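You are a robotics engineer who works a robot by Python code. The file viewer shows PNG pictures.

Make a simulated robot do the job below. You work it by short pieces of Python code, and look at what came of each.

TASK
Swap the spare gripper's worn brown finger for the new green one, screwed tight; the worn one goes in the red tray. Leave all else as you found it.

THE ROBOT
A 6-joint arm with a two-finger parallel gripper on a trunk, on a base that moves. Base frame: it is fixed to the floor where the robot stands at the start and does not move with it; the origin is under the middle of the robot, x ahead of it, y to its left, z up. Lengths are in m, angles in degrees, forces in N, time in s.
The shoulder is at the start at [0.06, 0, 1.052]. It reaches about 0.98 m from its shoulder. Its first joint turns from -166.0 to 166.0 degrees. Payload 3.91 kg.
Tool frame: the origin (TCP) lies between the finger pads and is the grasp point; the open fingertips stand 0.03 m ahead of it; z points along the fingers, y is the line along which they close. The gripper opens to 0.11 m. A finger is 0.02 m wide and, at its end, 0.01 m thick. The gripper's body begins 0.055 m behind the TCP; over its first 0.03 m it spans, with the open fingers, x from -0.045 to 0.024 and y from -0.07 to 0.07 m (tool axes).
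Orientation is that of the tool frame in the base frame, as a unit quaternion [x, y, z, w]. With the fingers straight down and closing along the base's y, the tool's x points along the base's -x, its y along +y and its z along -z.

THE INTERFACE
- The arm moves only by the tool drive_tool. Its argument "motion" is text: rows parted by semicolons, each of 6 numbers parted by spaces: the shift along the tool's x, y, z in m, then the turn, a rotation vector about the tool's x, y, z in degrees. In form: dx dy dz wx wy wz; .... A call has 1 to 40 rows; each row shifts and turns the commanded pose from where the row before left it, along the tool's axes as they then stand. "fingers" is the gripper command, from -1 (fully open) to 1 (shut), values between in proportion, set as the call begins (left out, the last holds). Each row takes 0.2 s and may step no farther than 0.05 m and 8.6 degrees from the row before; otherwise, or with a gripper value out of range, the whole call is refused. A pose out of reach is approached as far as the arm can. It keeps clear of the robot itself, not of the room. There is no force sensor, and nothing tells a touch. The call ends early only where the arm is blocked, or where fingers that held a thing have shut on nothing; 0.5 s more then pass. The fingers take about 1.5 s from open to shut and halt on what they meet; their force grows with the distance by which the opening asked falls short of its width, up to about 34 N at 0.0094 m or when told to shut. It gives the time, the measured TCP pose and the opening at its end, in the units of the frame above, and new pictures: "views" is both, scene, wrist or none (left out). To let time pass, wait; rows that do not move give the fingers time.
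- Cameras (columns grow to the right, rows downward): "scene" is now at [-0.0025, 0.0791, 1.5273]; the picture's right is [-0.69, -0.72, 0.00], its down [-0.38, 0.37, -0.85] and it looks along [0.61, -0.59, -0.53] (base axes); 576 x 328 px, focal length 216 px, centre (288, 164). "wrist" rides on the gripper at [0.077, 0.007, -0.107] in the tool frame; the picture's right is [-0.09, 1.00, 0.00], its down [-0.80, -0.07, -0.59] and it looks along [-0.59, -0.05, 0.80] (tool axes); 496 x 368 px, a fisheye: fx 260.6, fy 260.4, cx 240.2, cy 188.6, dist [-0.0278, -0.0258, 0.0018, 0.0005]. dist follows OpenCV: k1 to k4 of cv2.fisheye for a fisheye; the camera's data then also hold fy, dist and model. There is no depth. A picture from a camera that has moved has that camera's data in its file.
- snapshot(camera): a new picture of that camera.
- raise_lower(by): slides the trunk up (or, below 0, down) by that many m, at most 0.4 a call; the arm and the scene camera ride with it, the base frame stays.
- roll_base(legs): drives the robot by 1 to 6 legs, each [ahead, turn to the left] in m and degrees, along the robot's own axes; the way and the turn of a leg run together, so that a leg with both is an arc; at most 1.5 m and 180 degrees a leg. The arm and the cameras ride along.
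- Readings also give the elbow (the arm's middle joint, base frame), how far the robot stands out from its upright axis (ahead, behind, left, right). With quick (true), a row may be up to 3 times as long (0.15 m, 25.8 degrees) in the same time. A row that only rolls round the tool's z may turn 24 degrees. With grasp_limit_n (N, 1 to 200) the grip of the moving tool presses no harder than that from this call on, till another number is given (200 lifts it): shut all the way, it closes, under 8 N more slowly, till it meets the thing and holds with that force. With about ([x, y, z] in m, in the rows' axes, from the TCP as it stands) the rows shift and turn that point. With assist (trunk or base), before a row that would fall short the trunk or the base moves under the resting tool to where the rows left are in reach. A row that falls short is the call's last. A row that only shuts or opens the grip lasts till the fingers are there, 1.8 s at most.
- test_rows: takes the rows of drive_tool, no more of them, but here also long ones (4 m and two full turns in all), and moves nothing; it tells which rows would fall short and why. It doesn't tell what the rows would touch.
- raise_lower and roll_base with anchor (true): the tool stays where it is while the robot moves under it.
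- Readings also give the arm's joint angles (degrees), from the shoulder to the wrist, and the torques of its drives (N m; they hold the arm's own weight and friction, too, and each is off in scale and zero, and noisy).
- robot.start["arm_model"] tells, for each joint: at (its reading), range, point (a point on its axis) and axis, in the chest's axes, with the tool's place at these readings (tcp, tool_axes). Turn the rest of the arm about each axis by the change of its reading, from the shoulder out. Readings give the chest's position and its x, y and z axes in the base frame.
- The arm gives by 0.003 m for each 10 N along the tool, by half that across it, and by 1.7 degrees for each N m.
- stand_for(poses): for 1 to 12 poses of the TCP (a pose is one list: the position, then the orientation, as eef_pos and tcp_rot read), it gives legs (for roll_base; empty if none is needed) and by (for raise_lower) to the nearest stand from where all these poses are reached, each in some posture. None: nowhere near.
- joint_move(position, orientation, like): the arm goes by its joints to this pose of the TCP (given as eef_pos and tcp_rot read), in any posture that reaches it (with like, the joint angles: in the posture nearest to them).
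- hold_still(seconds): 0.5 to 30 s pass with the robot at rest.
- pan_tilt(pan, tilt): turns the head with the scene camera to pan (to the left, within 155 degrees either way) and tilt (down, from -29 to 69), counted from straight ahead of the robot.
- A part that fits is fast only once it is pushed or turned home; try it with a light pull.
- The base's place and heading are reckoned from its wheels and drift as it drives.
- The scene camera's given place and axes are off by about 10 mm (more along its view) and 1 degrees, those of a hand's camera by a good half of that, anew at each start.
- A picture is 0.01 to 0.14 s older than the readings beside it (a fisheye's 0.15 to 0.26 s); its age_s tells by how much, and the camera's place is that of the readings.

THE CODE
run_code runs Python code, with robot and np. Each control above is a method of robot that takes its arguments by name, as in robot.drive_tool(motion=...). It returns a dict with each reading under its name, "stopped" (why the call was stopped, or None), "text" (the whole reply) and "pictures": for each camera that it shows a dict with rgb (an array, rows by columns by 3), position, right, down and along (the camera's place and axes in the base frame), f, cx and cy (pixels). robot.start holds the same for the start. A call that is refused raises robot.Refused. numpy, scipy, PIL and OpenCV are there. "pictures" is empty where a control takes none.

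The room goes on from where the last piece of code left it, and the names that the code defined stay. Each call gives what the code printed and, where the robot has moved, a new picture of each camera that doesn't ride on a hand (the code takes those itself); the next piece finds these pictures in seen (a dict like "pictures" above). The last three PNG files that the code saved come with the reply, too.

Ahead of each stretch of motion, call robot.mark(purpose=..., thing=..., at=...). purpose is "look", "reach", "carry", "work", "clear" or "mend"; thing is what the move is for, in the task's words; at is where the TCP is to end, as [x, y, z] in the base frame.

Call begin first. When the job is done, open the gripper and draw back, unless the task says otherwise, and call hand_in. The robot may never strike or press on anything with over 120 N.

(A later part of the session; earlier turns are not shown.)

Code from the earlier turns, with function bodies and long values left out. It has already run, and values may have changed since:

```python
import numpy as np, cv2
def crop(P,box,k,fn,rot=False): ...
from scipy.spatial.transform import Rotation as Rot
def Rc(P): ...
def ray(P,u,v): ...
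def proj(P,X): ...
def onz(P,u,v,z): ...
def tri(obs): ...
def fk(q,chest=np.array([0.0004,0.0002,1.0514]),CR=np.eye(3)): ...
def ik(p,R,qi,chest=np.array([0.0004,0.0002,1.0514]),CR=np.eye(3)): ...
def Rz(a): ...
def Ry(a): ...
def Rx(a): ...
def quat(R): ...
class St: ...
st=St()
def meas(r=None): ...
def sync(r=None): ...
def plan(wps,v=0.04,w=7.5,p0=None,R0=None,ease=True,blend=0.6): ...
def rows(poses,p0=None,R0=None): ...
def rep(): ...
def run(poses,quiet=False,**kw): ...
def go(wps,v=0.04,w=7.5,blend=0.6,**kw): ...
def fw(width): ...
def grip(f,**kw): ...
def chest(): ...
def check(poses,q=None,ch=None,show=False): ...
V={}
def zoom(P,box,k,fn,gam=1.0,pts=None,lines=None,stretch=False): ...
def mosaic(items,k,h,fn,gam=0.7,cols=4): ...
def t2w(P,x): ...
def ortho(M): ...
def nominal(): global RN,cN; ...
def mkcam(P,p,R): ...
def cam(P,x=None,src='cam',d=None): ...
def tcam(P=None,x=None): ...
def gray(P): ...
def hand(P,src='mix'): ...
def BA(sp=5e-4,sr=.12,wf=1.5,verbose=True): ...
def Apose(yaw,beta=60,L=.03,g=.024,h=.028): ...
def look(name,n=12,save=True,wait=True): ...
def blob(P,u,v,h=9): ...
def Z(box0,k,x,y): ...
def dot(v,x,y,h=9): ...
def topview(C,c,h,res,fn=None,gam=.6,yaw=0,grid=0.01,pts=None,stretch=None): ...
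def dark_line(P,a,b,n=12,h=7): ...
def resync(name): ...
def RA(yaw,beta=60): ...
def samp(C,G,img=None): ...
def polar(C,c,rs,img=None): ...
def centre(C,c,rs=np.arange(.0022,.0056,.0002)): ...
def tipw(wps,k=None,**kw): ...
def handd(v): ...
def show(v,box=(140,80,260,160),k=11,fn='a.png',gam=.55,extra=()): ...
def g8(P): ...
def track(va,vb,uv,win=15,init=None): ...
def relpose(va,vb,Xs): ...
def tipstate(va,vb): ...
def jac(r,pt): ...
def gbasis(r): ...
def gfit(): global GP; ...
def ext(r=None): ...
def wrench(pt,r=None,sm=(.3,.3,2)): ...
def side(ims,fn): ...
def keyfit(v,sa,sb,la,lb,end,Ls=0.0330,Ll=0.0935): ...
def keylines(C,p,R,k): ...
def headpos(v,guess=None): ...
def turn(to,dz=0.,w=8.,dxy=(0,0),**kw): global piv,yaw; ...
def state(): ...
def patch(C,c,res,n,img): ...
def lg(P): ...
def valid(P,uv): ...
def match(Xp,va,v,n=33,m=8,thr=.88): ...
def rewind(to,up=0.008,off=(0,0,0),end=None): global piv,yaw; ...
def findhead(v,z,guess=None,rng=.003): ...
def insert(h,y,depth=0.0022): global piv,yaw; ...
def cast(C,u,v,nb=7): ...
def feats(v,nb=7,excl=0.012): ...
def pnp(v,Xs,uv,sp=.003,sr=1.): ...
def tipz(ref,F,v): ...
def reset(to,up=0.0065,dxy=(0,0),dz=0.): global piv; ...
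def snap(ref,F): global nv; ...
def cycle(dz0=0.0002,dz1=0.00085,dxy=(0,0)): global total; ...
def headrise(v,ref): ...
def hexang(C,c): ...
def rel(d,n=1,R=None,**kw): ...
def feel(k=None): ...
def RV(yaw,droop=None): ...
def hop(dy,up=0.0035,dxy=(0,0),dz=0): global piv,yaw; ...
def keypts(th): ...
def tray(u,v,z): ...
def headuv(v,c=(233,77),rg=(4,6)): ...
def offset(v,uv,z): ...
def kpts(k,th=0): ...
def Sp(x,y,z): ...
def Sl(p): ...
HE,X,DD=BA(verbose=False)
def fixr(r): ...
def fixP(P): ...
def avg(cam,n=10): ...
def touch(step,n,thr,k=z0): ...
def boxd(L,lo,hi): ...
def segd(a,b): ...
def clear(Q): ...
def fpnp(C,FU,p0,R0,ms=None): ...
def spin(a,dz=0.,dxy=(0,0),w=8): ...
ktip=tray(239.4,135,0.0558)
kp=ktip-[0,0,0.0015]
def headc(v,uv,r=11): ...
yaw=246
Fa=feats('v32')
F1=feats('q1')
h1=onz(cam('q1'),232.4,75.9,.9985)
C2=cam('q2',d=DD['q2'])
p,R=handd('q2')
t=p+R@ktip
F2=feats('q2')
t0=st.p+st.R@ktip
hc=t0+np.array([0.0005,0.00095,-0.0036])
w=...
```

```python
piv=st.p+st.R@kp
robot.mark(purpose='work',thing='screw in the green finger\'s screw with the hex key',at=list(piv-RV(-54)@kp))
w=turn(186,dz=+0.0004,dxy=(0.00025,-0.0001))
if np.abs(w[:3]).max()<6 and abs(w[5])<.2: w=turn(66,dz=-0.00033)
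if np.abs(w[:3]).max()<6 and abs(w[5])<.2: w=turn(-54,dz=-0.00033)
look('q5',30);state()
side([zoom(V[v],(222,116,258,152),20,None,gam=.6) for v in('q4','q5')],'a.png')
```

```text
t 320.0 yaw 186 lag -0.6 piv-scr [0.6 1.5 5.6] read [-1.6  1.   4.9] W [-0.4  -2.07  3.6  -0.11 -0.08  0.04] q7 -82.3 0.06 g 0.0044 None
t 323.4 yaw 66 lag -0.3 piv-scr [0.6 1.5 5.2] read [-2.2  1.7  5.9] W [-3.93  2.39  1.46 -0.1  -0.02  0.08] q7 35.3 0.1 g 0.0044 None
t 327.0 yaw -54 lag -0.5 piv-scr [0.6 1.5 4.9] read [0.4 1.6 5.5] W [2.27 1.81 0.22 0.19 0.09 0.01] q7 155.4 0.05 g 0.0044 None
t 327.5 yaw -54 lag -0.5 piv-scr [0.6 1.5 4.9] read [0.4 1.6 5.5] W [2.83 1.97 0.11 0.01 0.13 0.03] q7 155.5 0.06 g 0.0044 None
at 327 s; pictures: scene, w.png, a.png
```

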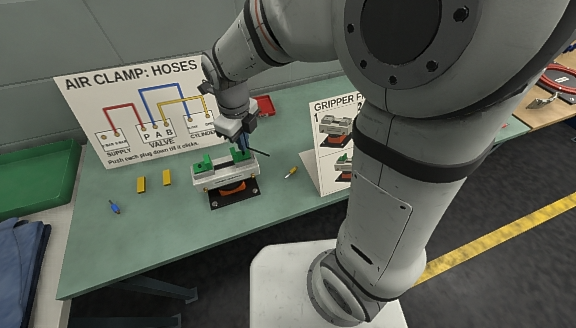

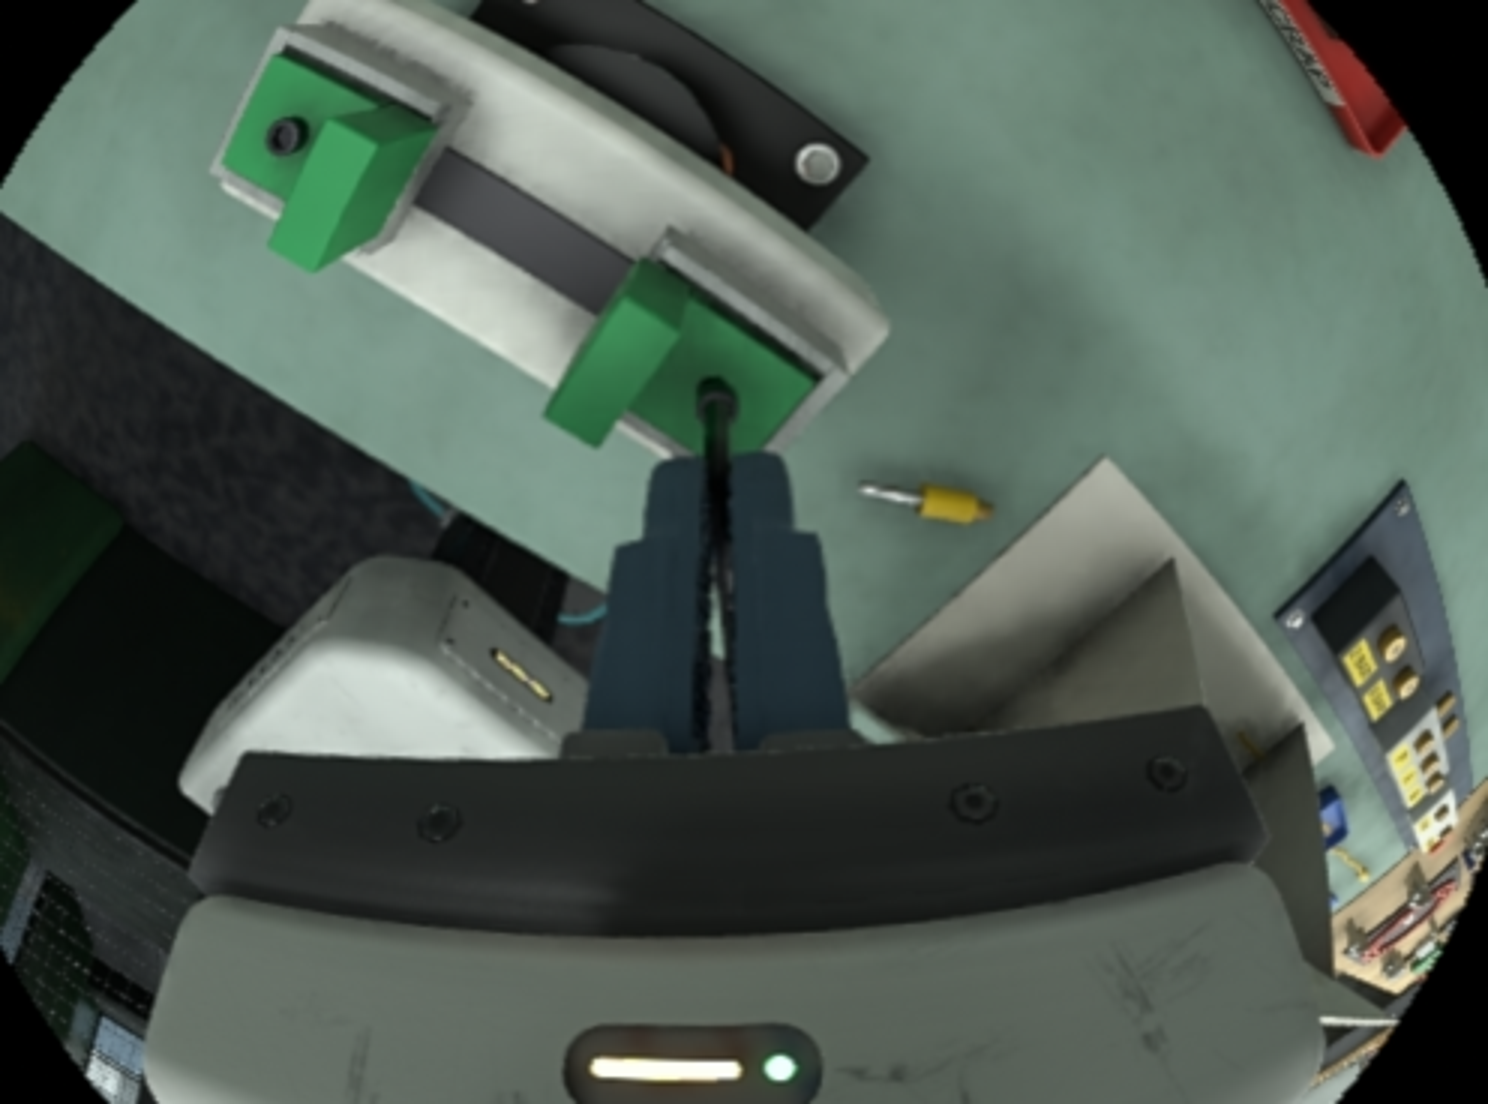

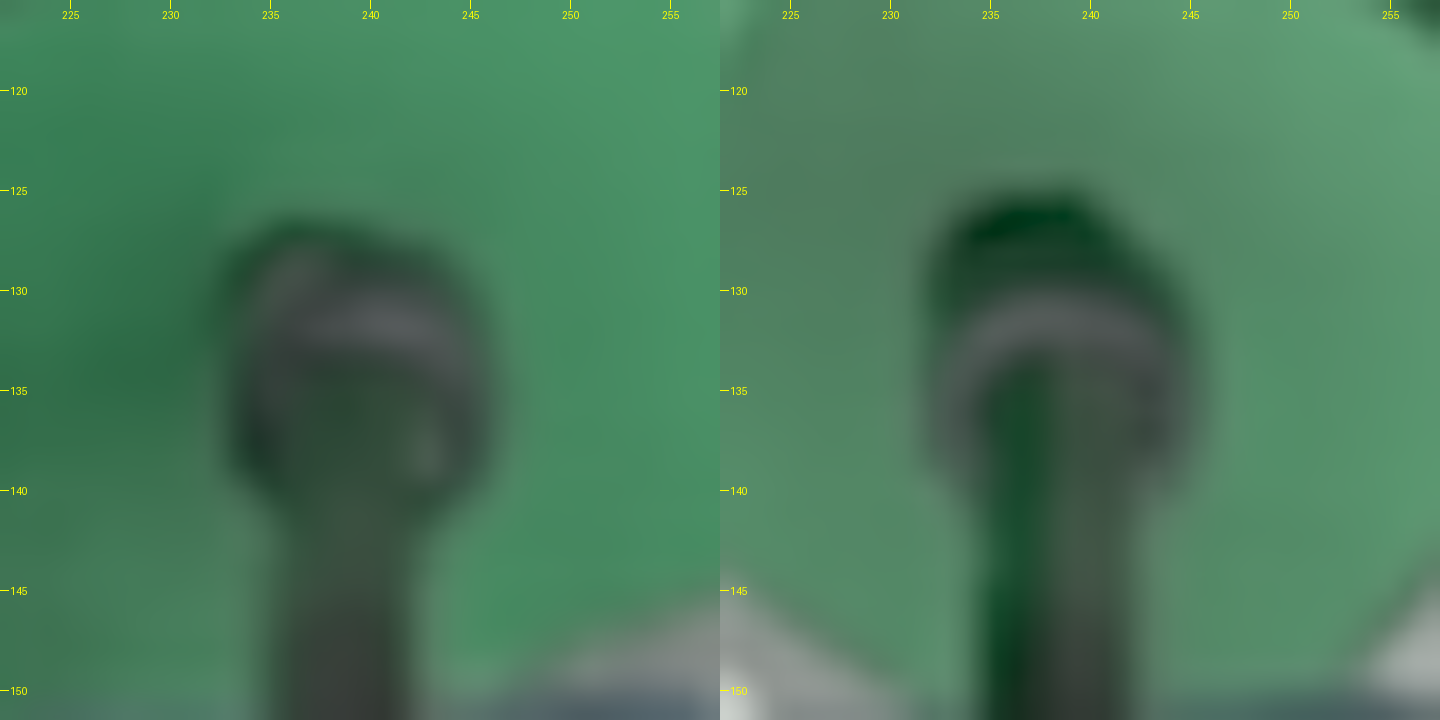

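```python
kp=kp+np.array([-0.0006,-0.00005,0]);ktip=kp+[0,0,.0015]
piv=piv+[-0.0001,0.0001,0]
robot.mark(purpose='work',thing='reset the hex key for the next stroke',at=list(piv-RV(246)@kp))
rewind(246,0.0065)
look('q6',40,save=False);state();tipz('q2',F2,'q6')
side([zoom(V[v],(222,116,258,162),16,None,gam=.6) for v in('q1','q2','q6')],'a.png')
```

```text
t 332.4 yaw 246 lag -0.5 piv-scr [ 0.5  1.6 11.4] read [-1.4  2.  10.6] W [ 0.22 -0.58 -0.2   0.16  0.05  0.07] q7 -142.8 0.11 g 0.0044 None
q6 true-read [-0.03  1.09  0.76  0.1  -0.07  0.02] n 59 med res 0.17
  tip vs q2 [0.71 1.21 0.24] rot [ 0.16  0.1  -0.03]
at 332 s; pictures: scene, a.png
```

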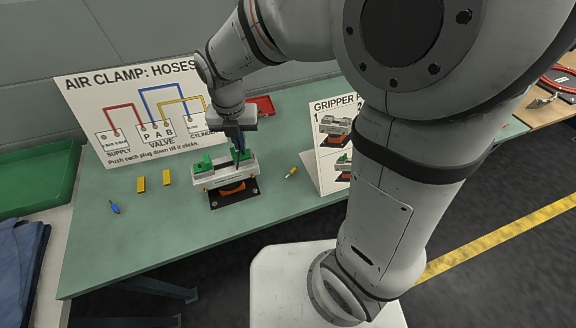

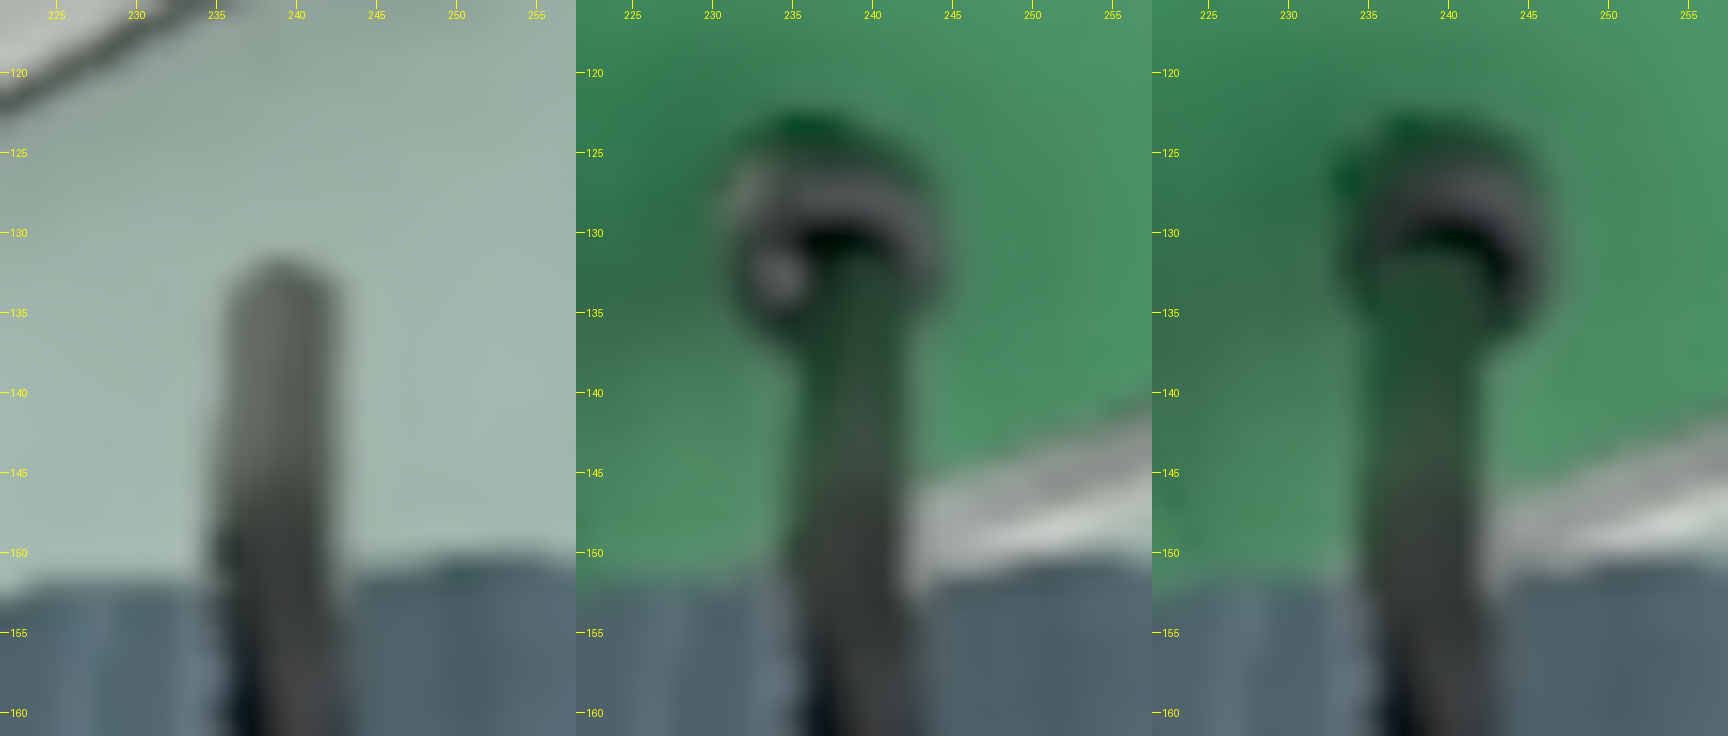

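```python
def down(d,dxy=(0,0)):
    global piv
    piv=piv+np.r_[dxy,0]
    run([(piv-[0,0,d*f]-RV(yaw)@kp,RV(yaw)) for f in(.3,.55,.78,1)],quiet=True);piv=piv-[0,0,d];return state()
w=down(0.0068,(0.0001,-0.00055))
look('q7',30,save=False);tipz('q2',F2,'q7');state()
side([zoom(V[v],(222,116,258,152),20,None,gam=.6) for v in('q4','q7')],'a.png')
```

```text
t 333.4 yaw 246 lag -0.5 piv-scr [0.6 1.  4.6] read [-1.9  0.9  5.6] W [-0.09 -0.89  0.83  0.23 -0.04  0.07] q7 -142.9 0.11 g 0.0044 None
q7 true-read [ 0.36  1.04  0.32  0.05 -0.12 -0.01] n 59 med res 0.23
  tip vs q2 [ 0.69  0.29 -5.4 ] rot [ 0.11  0.02 -0.11]
t 333.9 yaw 246 lag -0.5 piv-scr [0.6 1.  4.6] read [-1.9  1.   5.6] W [-0.02 -0.27  0.2   0.05 -0.03  0.05] q7 -142.9 0.08 g 0.0044 None
at 334 s; pictures: scene, a.png
```

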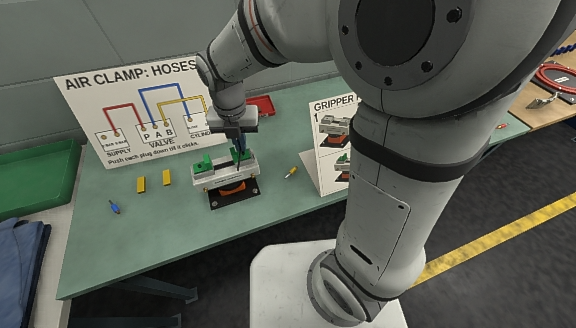

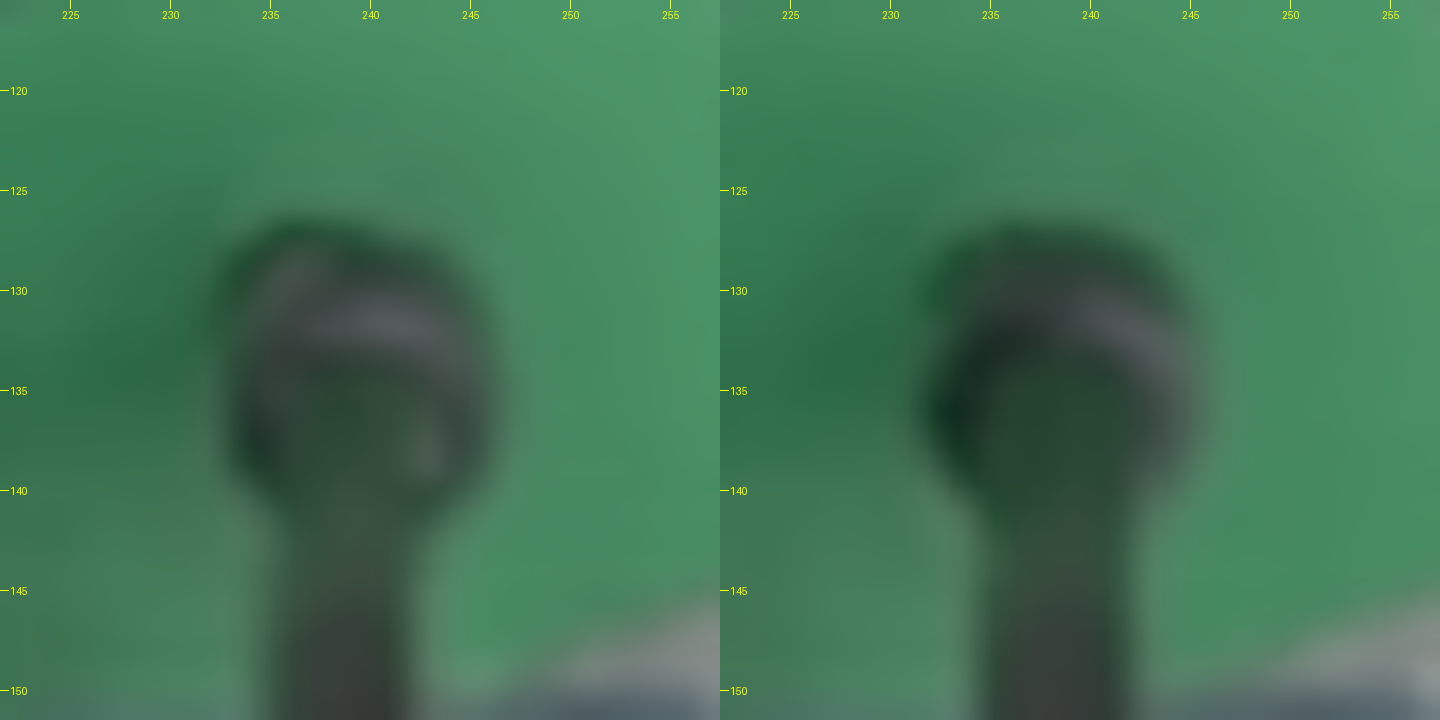

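```python
def seat(n=3,thr=1.5,step=0.0006):
    global piv
    w=wrench(piv)
    for i in range(n):
        if w[2]>thr: break
        rel([0,0,-step]);piv=piv-[0,0,step];w=state()
    return w
def ok(w): return np.abs(w[:3]).max()<6.5 and abs(w[5])<.25 and not st.r['stopped']
def stroke(dz0=0.,dxy=(0,0.0004)):
    robot.mark(purpose='work',thing='screw in the green finger\'s screw with the hex key',at=list(piv-RV(yaw-300)@kp))
    w=turn(yaw-300,dz=dz0-0.00083,dxy=dxy);return w
w=seat(4)
```

```text
t 334.2 yaw 246 lag -0.5 piv-scr [0.6 1.  4. ] read [-1.9  0.9  5.5] W [-0.75  0.05  4.5   0.14  0.07  0.04] q7 -142.9 0.08 g 0.0044 None
at 334 s; pictures: scene
```

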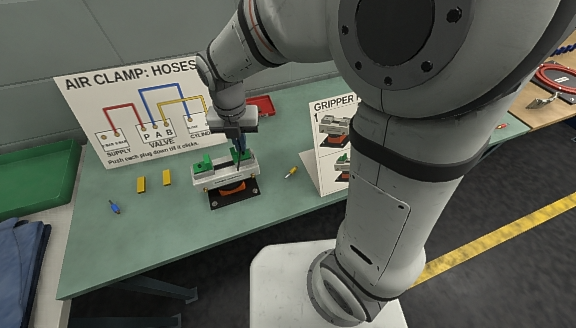

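```python
LOG=[]
def recycle(name,zexp):
    # lift, wind back, and put the key back in; zexp = expected floor of the socket (mm, against view q2)
    robot.mark(purpose='work',thing='reset the hex key for the next stroke',at=list(piv-RV(246)@kp))
    rewind(yaw+300,0.0060,(0,-0.0004,0))
    look(name+'a',20,save=False);d=tipz('q2',F2,name+'a')
    e=np.array([0.72,0.4])-d[:2];e=np.clip(e,-.8,.8)*.8e-3
    w=down((d[2]-zexp+0.6)*1e-3,e)
    w=seat(3,1.2,0.0005)
    look(name,20,save=False);d=tipz('q2',F2,name);LOG.append((name,d,w));return d,w
w=stroke(0.0002)
if ok(w): d,w=recycle('q8',-6.33)
side([zoom(V[v],(222,116,258,152),16,None,gam=.6) for v in('q7','q8a','q8')],'a.png')
```

```text
t 342.4 yaw -54 lag -0.5 piv-scr [0.6 1.4 3.4] read [-1.5  1.1  4.1] W [ 2.85  1.58 -1.    0.13  0.04 -0.02] q7 155.5 0.01 g 0.0044 None
q8a true-read [ 0.34  1.38  0.16 -0.   -0.12  0.04] n 59 med res 0.17
  tip vs q2 [ 0.55 -0.71 -1.13] rot [0.1  0.15 0.14]
t 348.3 yaw 246 lag -0.4 piv-scr [0.7 1.6 3.6] read [-1.3  1.9  4.5] W [-0.61  1.45  0.32 -0.05 -0.12  0.04] q7 -143.3 0.07 g 0.0044 None
t 348.8 yaw 246 lag -0.4 piv-scr [0.7 1.6 3.1] read [-1.7  2.4  4.1] W [-0.06  0.32  1.71  0.14  0.05  0.07] q7 -143.2 0.11 g 0.0044 None
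q8 true-read [-0.04 -0.14  0.38  0.01 -0.18  0.02] n 59 med res 0.24
  tip vs q2 [ 0.48  0.31 -6.39] rot [0.16 0.07 0.08]
at 349 s; pictures: scene, a.png
```

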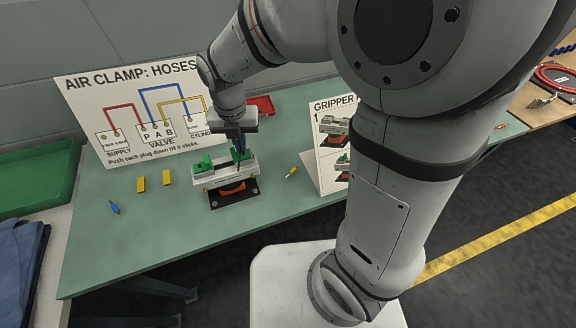

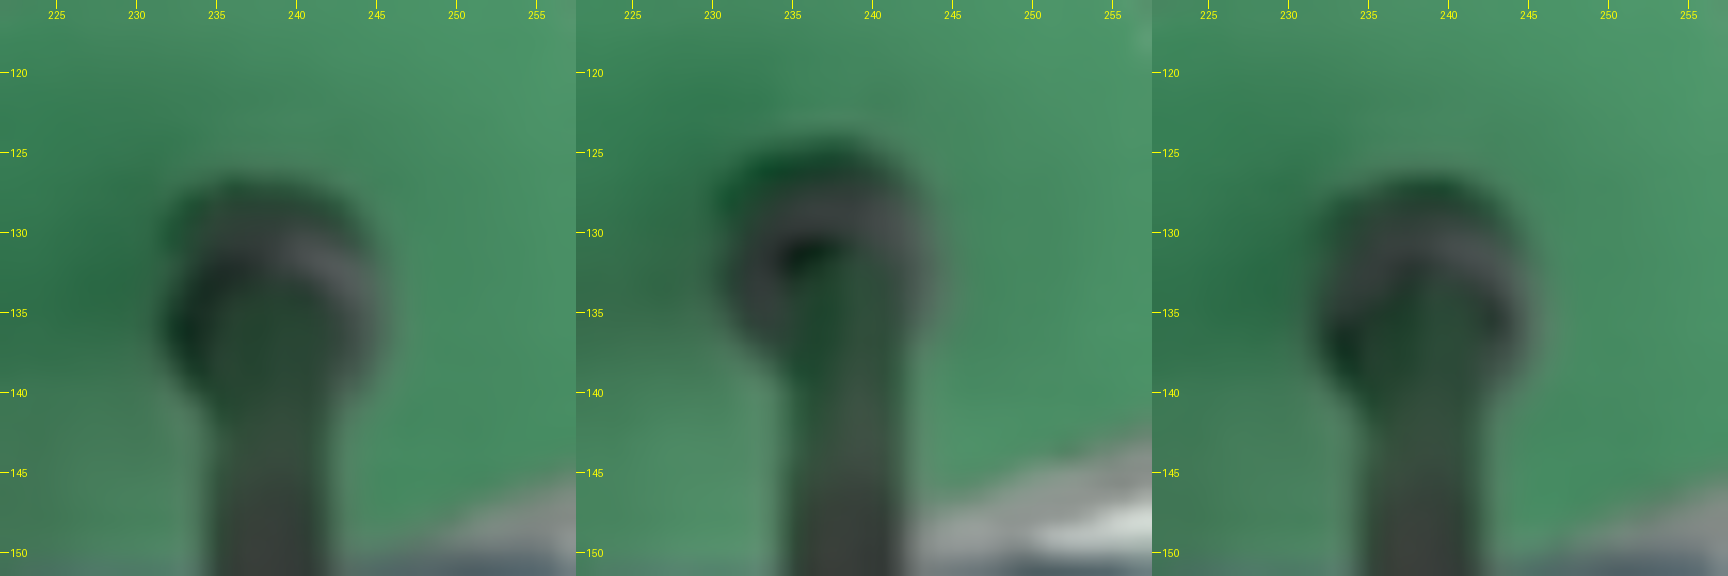

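```python
def recycle(name,zexp):
    robot.mark(purpose='work',thing='reset the hex key for the next stroke',at=list(piv-RV(246)@kp))
    rewind(yaw+300,0.0062)
    look(name+'a',20,save=False);d=tipz('q2',F2,name+'a')
    e=np.array([0.72,0.4])-d[:2];e=np.clip(e,-1,1)*.8e-3
    w=down((d[2]-zexp+0.9)*1e-3,e)
    w=seat(3,1.0,0.0005)
    look(name,20,save=False);d=tipz('q2',F2,name);LOG.append((name,d,w));return d,w
for name in('q9','q10'):
    w=stroke(-0.0002,(0,0))
    if not ok(w): break
    zexp=d[2]-0.83;d,w=recycle(name,zexp)
    if not ok(w) or abs(d[2]-zexp)>0.6: break
side([zoom(V[v],(222,116,258,152),12,None,gam=.6) for v in('q9a','q9','q10a','q10') if v in V],'a.png')
```

```text
t 357.7 yaw -54 lag -0.2 piv-scr [0.7 1.6 2. ] read [-1.4 -0.1  3.4] W [ 2.74  1.91 -2.53  0.12  0.07  0.01] q7 155.5 0.05 g 0.0044 None
q9a true-read [ 0.48  0.62  0.83  0.03 -0.06  0.05] n 59 med res 0.17
  tip vs q2 [-0.63 -0.82 -0.19] rot [0.07 0.21 0.26]
t 363.5 yaw 246 lag -0.2 piv-scr [1.5 2.4 0.3] read [-1.8  1.8  2.9] W [-0.78 -0.34  4.38  0.03 -0.08  0.01] q7 -143.1 0.04 g 0.0044 None
q9 true-read [-0.42  0.52  0.95  0.09 -0.12 -0.03] n 59 med res 0.19
  tip vs q2 [ 0.27  0.42 -7.25] rot [0.04 0.08 0.22]
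t 372.2 yaw -54 lag 0.0 piv-scr [ 1.5  2.4 -0.7] read [-1.  -0.3  2.6] W [-0.72  1.01  0.43  0.01 -0.11  0.04] q7 155.2 0.08 g 0.0044 None
q10a true-read [-0.16  0.75 -0.12  0.02 -0.12 -0.03] n 59 med res 0.19
  tip vs q2 [ 0.58  0.19 -2.01] rot [0.34 0.01 0.54]
t 378.1 yaw 246 lag 0.1 piv-scr [ 1.6  2.6 -1.5] read [-2.9  1.2  1.8] W [ 0.05 -0.09  2.74  0.19  0.22  0.04] q7 -143.7 0.09 g 0.0044 None
q10 true-read [ 0.58  0.75  0.84 -0.   -0.19  0.02] n 59 med res 0.22
  tip vs q2 [ 0.26  0.49 -8.07] rot [ 0.3  -0.07  0.54]
at 379 s; pictures: scene, a.png
```

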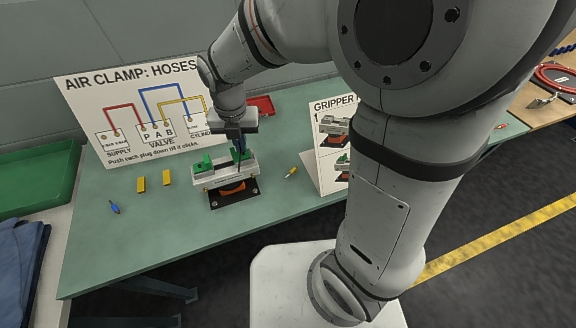

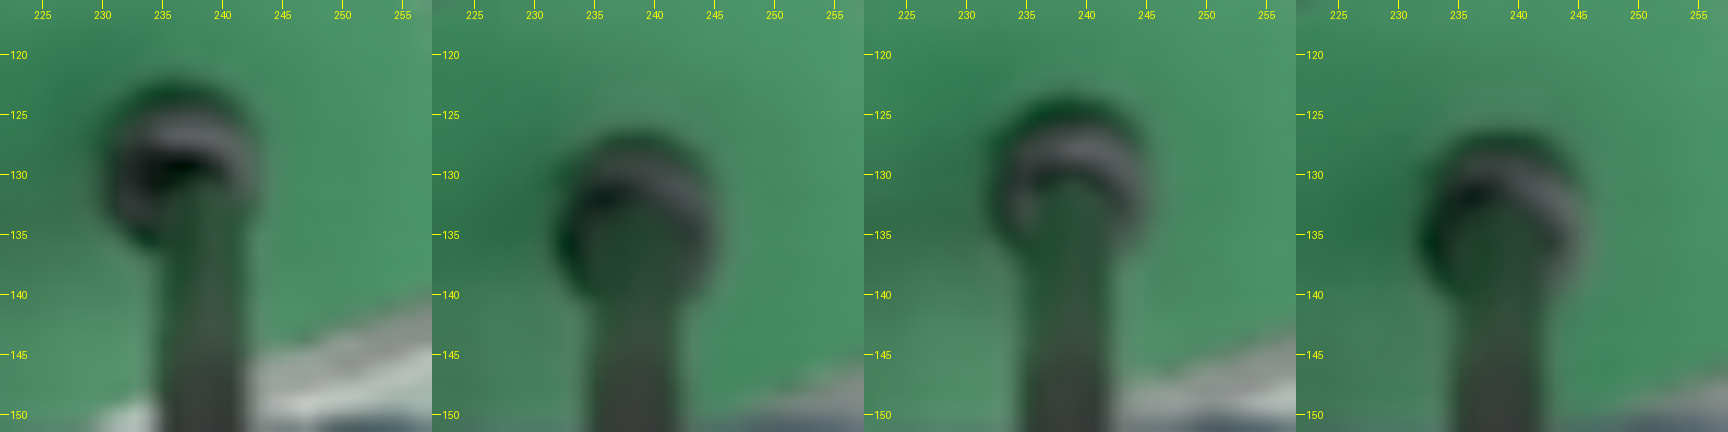

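```python
np.set_printoptions(linewidth=200)
for v in('q1','q2','q6','q8a','q9a','q10a'):
    f=V[v]['f32'];print(v,np.round(f[124:137,238:240].mean(1)@np.array([.299,.587,.114])).astype(int))
S=avg('scene',20)
p,R=handd('q10');print('fingertip z',p[2]-.03)
L=[proj(S,np.array([p+R@[x,0,.0228] for x in(.008,-.087)]))]
side([zoom(S,(205,135,265,195),12,None,gam=.7,lines=L)]+[zoom(V[v],(225,120,255,255),6,None,gam=.5) for v in('q2','q6','q10a')],'a.png')
```

```text
q1 [123 125 127 128 130 131 131 122  83  61  55  55  55]
q2 [26 22 25 34 37 21  5  4 12 16 17 19 21]
q6 [21 20 21 22 20 13  7 10 21 23 23 23 23]
q8a [46 30 21 21 23 25 23 19 23 25 25 25 26]
q9a [23 30 42 49 28 11 11 21 26 27 27 27 27]
q10a [27 16 21 34 41 26 17 23 26 26 26 26 26]
fingertip z 1.0198485151919983
at 379 s; pictures: a.png
```

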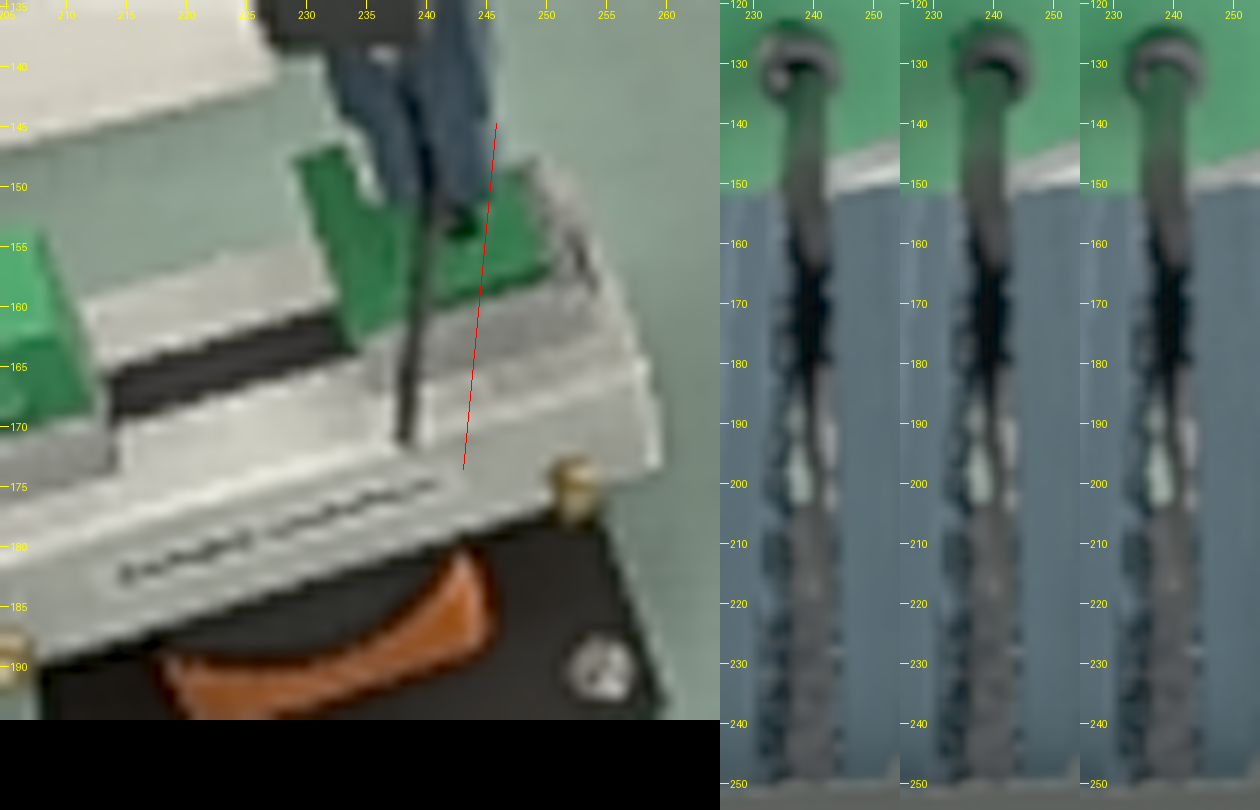

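```python
kp=kp+[0.0005,-0.0002,0];ktip=kp+[0,0,.0015];piv=st.p+st.R@kp
DXY=np.array([0.25,0.55])
def recycle(name,zexp):
    robot.mark(purpose='work',thing='reset the hex key for the next stroke',at=list(piv-RV(246)@kp))
    rewind(yaw+300,0.0062)
    look(name+'a',20,save=False);d=tipz('q2',F2,name+'a')
    e=DXY-d[:2];e=np.clip(e,-1.2,1.2)*.85e-3
    w=down((d[2]-zexp+0.8)*1e-3,e)
    w=seat(3,1.0,0.0005)
    look(name,20,save=False);d=tipz('q2',F2,name);LOG.append((name,d,w));return d,w
for name in('q11','q12'):
    w=stroke(0,(0,0))
    if not ok(w): break
    zexp=d[2]-0.83;d,w=recycle(name,zexp)
    if not ok(w) or abs(d[2]-zexp)>0.6: break
for v in('q11a','q12a'):
    if v in V: f=V[v]['f32'];print(v,np.round(f[124:137,238:240].mean(1)@np.array([.299,.587,.114])).astype(int))
side([zoom(V[v],(222,116,258,152),12,None,gam=.6) for v in('q11a','q11','q12a','q12') if v in V],'a.png')
```

```text
t 386.9 yaw -54 lag 0.0 piv-scr [ 2.2  2.6 -2.3] read [-0.3  0.5  0.8] W [ 1.15  2.31  0.25 -0.    0.01 -0.  ] q7 155.1 0.04 g 0.0044 None
q11a true-read [-0.17  0.39  1.45  0.04 -0.1   0.09] n 59 med res 0.23
  tip vs q2 [ 0.63  0.44 -2.59] rot [0.2  0.06 0.77]
t 392.7 yaw 246 lag 0.2 piv-scr [ 1.8  2.7 -3.2] read [-1.   0.2  0.4] W [ 0.22 -0.51  1.55  0.37 -0.    0.09] q7 -143.7 0.14 g 0.0044 None
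q11 true-read [-0.25  1.82  1.52  0.02 -0.15  0.02] n 59 med res 0.27
  tip vs q2 [ 0.2   0.47 -8.69] rot [0.14 0.   0.74]
STOPPED clock: 400.1
eef_pos: [0.6042, -0.0745, 1.0513]
tcp_rot: [0.63, 0.776, 0.012, -0.018]
gripper_width: 0.0002
joint angles: [-32.4, 7.3, 0.0, 118.8, 3.0, 54.3, 88.0]
joint torques: [4.49, -10.82, 0.44, -7.0, -2.03, -0.44, 0.15]
elbow: [0.2923, -0.151, 1.4442]
joints allow a turn about the tool's z of: [80.0, -260.0]
trunk travel left (down, up): [-0.477, 0.133]
robot x, y, heading: [0.1502, -0.145, -20.6]
stands out: [0.463, 0.26, 0.318, 0.263]
chest position: [0.1499, -0.1445, 1.0511]
chest axes: [[0.9354, -0.3535, 0.0009], [0.3535, 0.9354, -0.001], [-0.0004, 0.0013, 1.0]]
head pan, tilt: [-5.0, 55.0]
stopped in row 31: the held thing left the tool; the commanded pose is now the measured one
t 400.1 yaw -54 lag 65.4 piv-scr [ 1.8  2.7 -4.1] read [-5.7 14.3  4.8] W [-2.94  9.81  2.6   0.04  0.02  0.11] q7 88.0 0.15 g 0.0002 stopped in row 31: the held thing left the tool; the commanded pose is now the measured one
q11a [23 14 16 20 24 18 17 23 26 26 25 25 25]
at 400 s; pictures: scene, a.png
```

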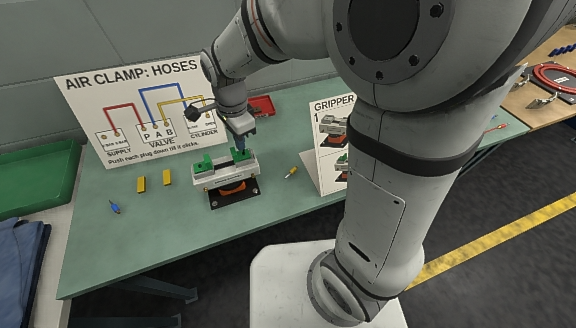

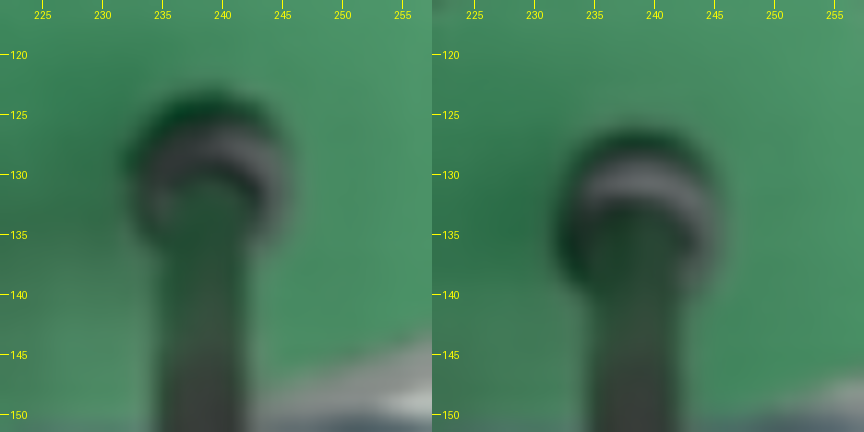

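```python
sync();look('x1',30,wait=False);S=avg('scene',20);zoom(S,(185,115,285,215),10,'a.png',gam=.7)
print(st.p,Sl(st.p),np.round(Rot.from_matrix(st.R@RV(11.4).T).as_rotvec(degrees=True),2))
```

```text
[ 0.6016 -0.0788  1.0513] [-0.0031  0.0034  1.0513] [ 2.37  0.72 -0.01]
at 400 s; pictures: w.png, a.png
```

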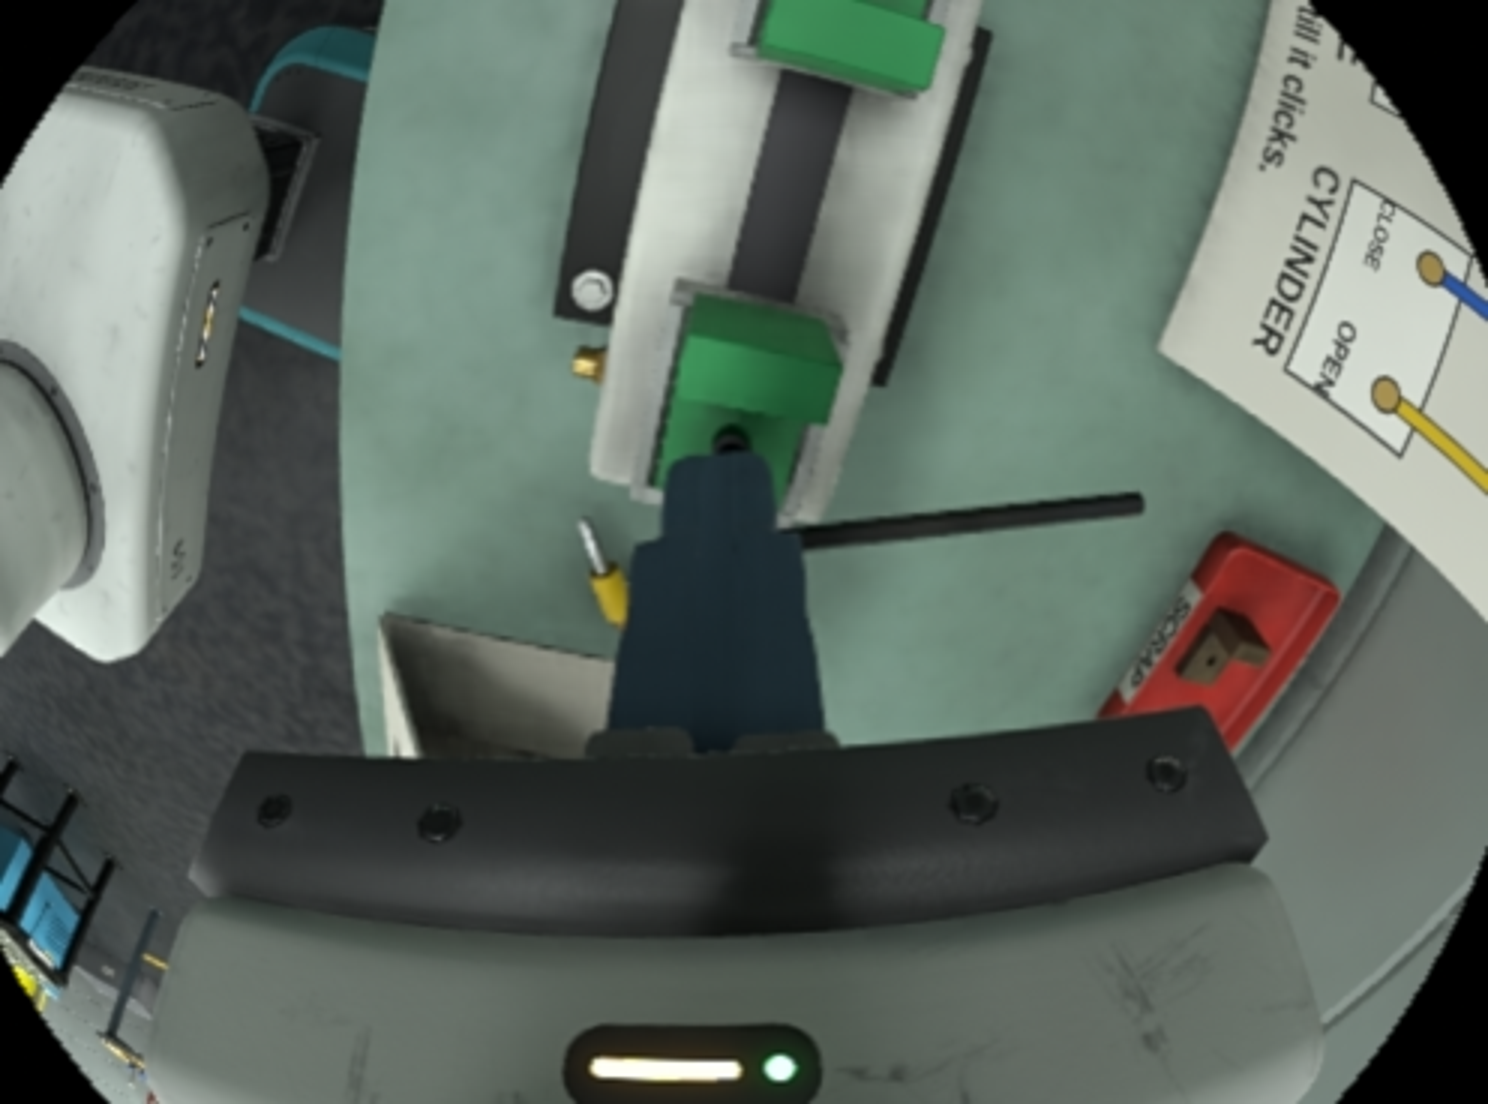

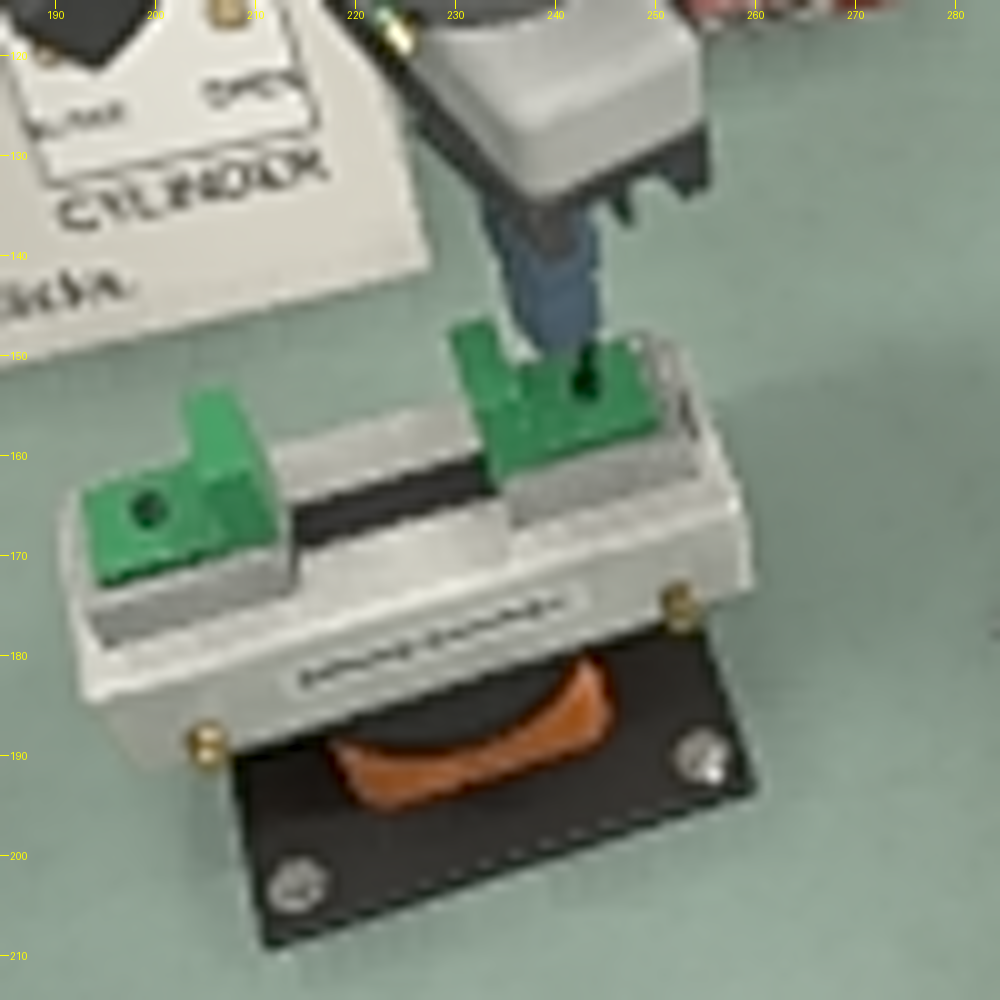

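```python
look('x2',40,save=False);sync();print(st.r['text']);feel(np.array([0,0,.03]))
C=cam('x2');print(Sl(st.p),np.round(Rot.from_matrix(st.R@RV(11.4).T).as_rotvec(degrees=True),2))
zoom(V['x2'],(205,120,395,200),9,'a.png',gam=.6)
side([zoom(V[v],(225,130,265,165),20,None,gam=.5) for v in('x1','x2')],'b.png')
for z in(1.01,1.015,1.02,1.025): print(z,[np.round(Sl(onz(C,*uv,z)),4) for uv in[(270,179),(380,167.5)]])
```

```text
clock: 400.6
eef_pos: [0.6041, -0.0744, 1.0514]
tcp_rot: [0.63, 0.777, 0.012, -0.017]
gripper_width: 0.0002
joint angles: [-32.5, 7.3, 0.0, 118.8, 2.9, 54.2, 88.2]
joint torques: [4.88, -11.02, 0.37, -6.92, -2.03, -0.34, 0.1]
elbow: [0.2923, -0.151, 1.4442]
trunk travel left (down, up): [-0.477, 0.133]
robot x, y, heading: [0.1501, -0.145, -20.6]
stands out: [0.463, 0.26, 0.319, 0.263]
chest position: [0.1499, -0.1447, 1.0512]
chest axes: [[0.9354, -0.3535, 0.0007], [0.3535, 0.9354, -0.0009], [-0.0004, 0.0011, 1.0]]
head pan, tilt: [-5.0, 55.0]
t 400.6 read [-3.7  5.3 28.9] W [-2.76 10.9   2.18  0.03  0.04  0.07] g 0.0002 None
[-0.0033  0.0035  1.0514] [2.3  0.63 0.06]
1.01 [array([ 0.0197, -0.0071,  1.01  ]), array([0.0963, 0.022 , 1.01  ])]
1.015 [array([ 0.0184, -0.0042,  1.015 ]), array([0.0924, 0.024 , 1.015 ])]
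1.02 [array([ 0.0171, -0.0013,  1.02  ]), array([0.0885, 0.0259, 1.02  ])]
1.025 [array([0.0158, 0.0016, 1.025 ]), array([0.0846, 0.0278, 1.025 ])]
at 401 s; pictures: scene, a.png, b.png
```

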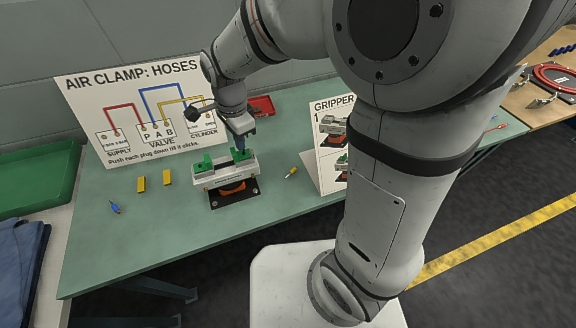

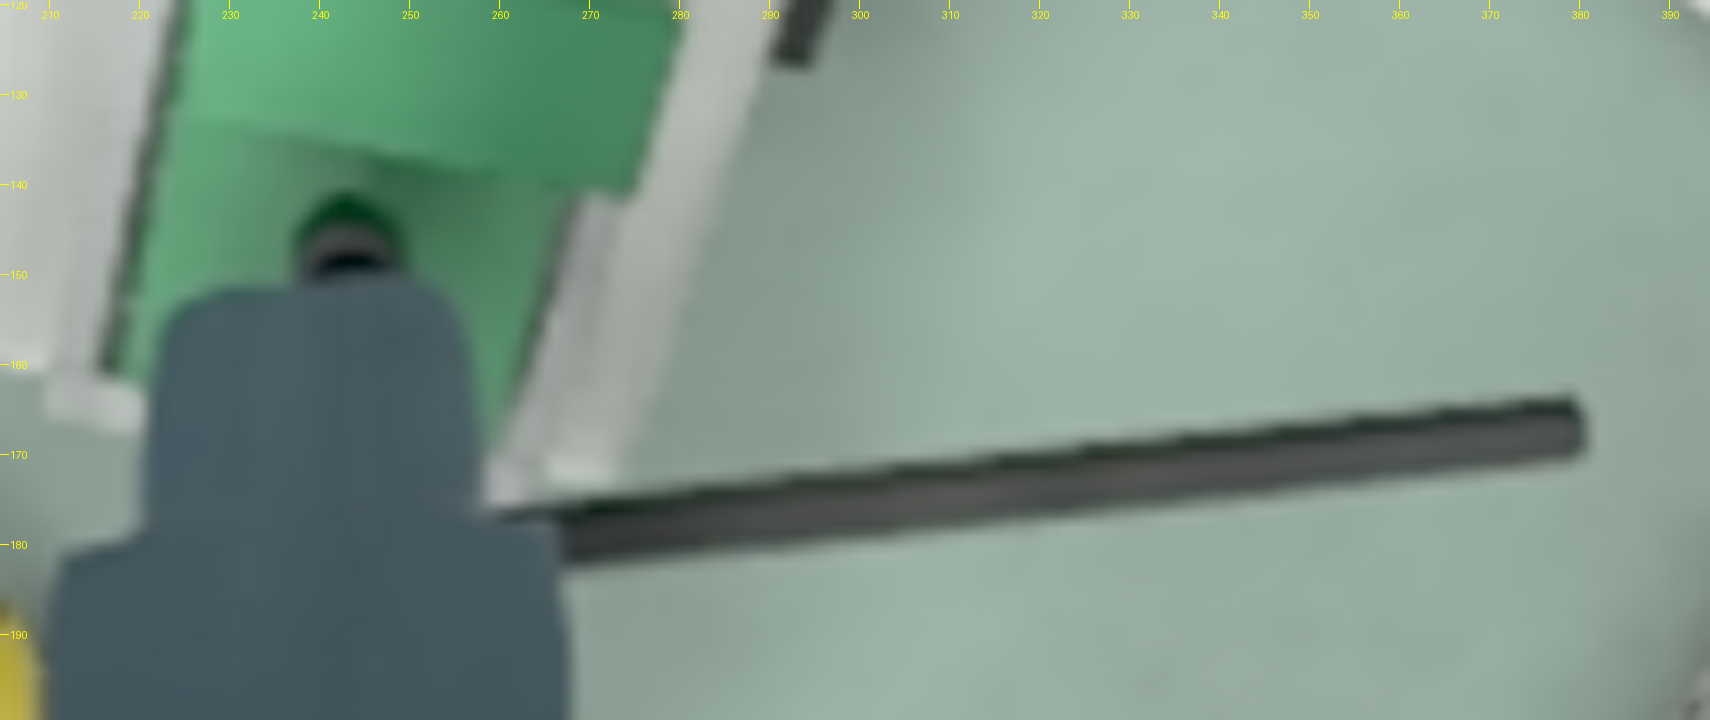

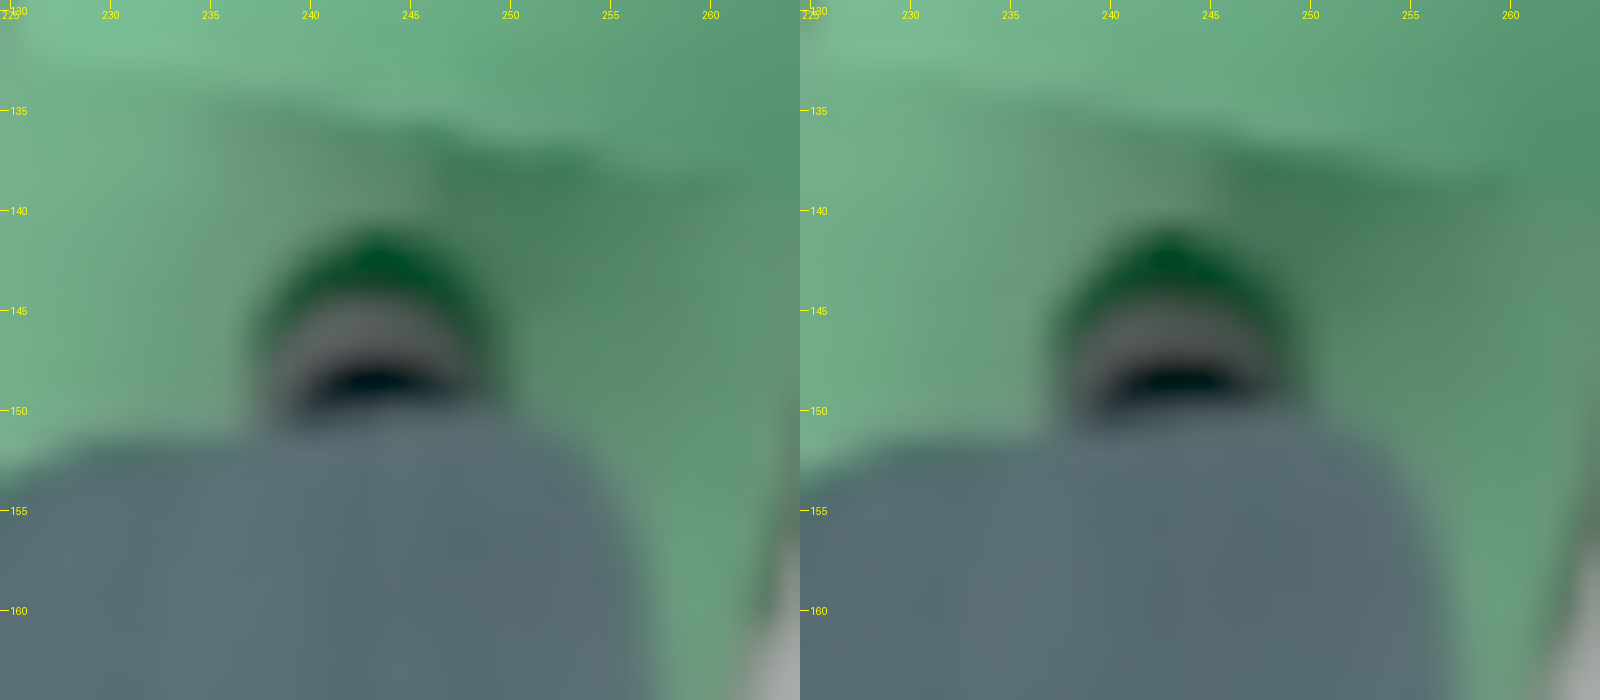

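```python
ex=np.array([np.cos(np.radians(103)),np.sin(np.radians(103)),0])
robot.mark(purpose='mend',thing='free the fingers from the hex key',at=list(st.p+0.008*ex))
rel(ex*0.004,4);rep();w=feel(np.array([0,0,.03]))
look('x3',20,save=False)
side([zoom(V[v],(205,120,395,215),5,None,gam=.6) for v in('x2','x3')],'a.png')
```

```text
t 401.6 p [ 0.6014 -0.0789  1.0514] err mm [ 0.8 -4.1  0. ] rot [-0.48 -0.04 -0.07] w 0.0002 stop None
   q [-32.9, 7.3, 0.0, 118.7, 2.4, 54.2, 89.0] tq [1.22, -9.97, -0.01, -7.43, -0.42, -0.37, 0.05] chest [ 0.1459 -0.1458  1.0511]
t 401.6 read [-3.8  4.8 28.8] W [-2.49  1.99  3.17  0.1  -0.18  0.01] g 0.0002 None
at 402 s; pictures: scene, a.png
```

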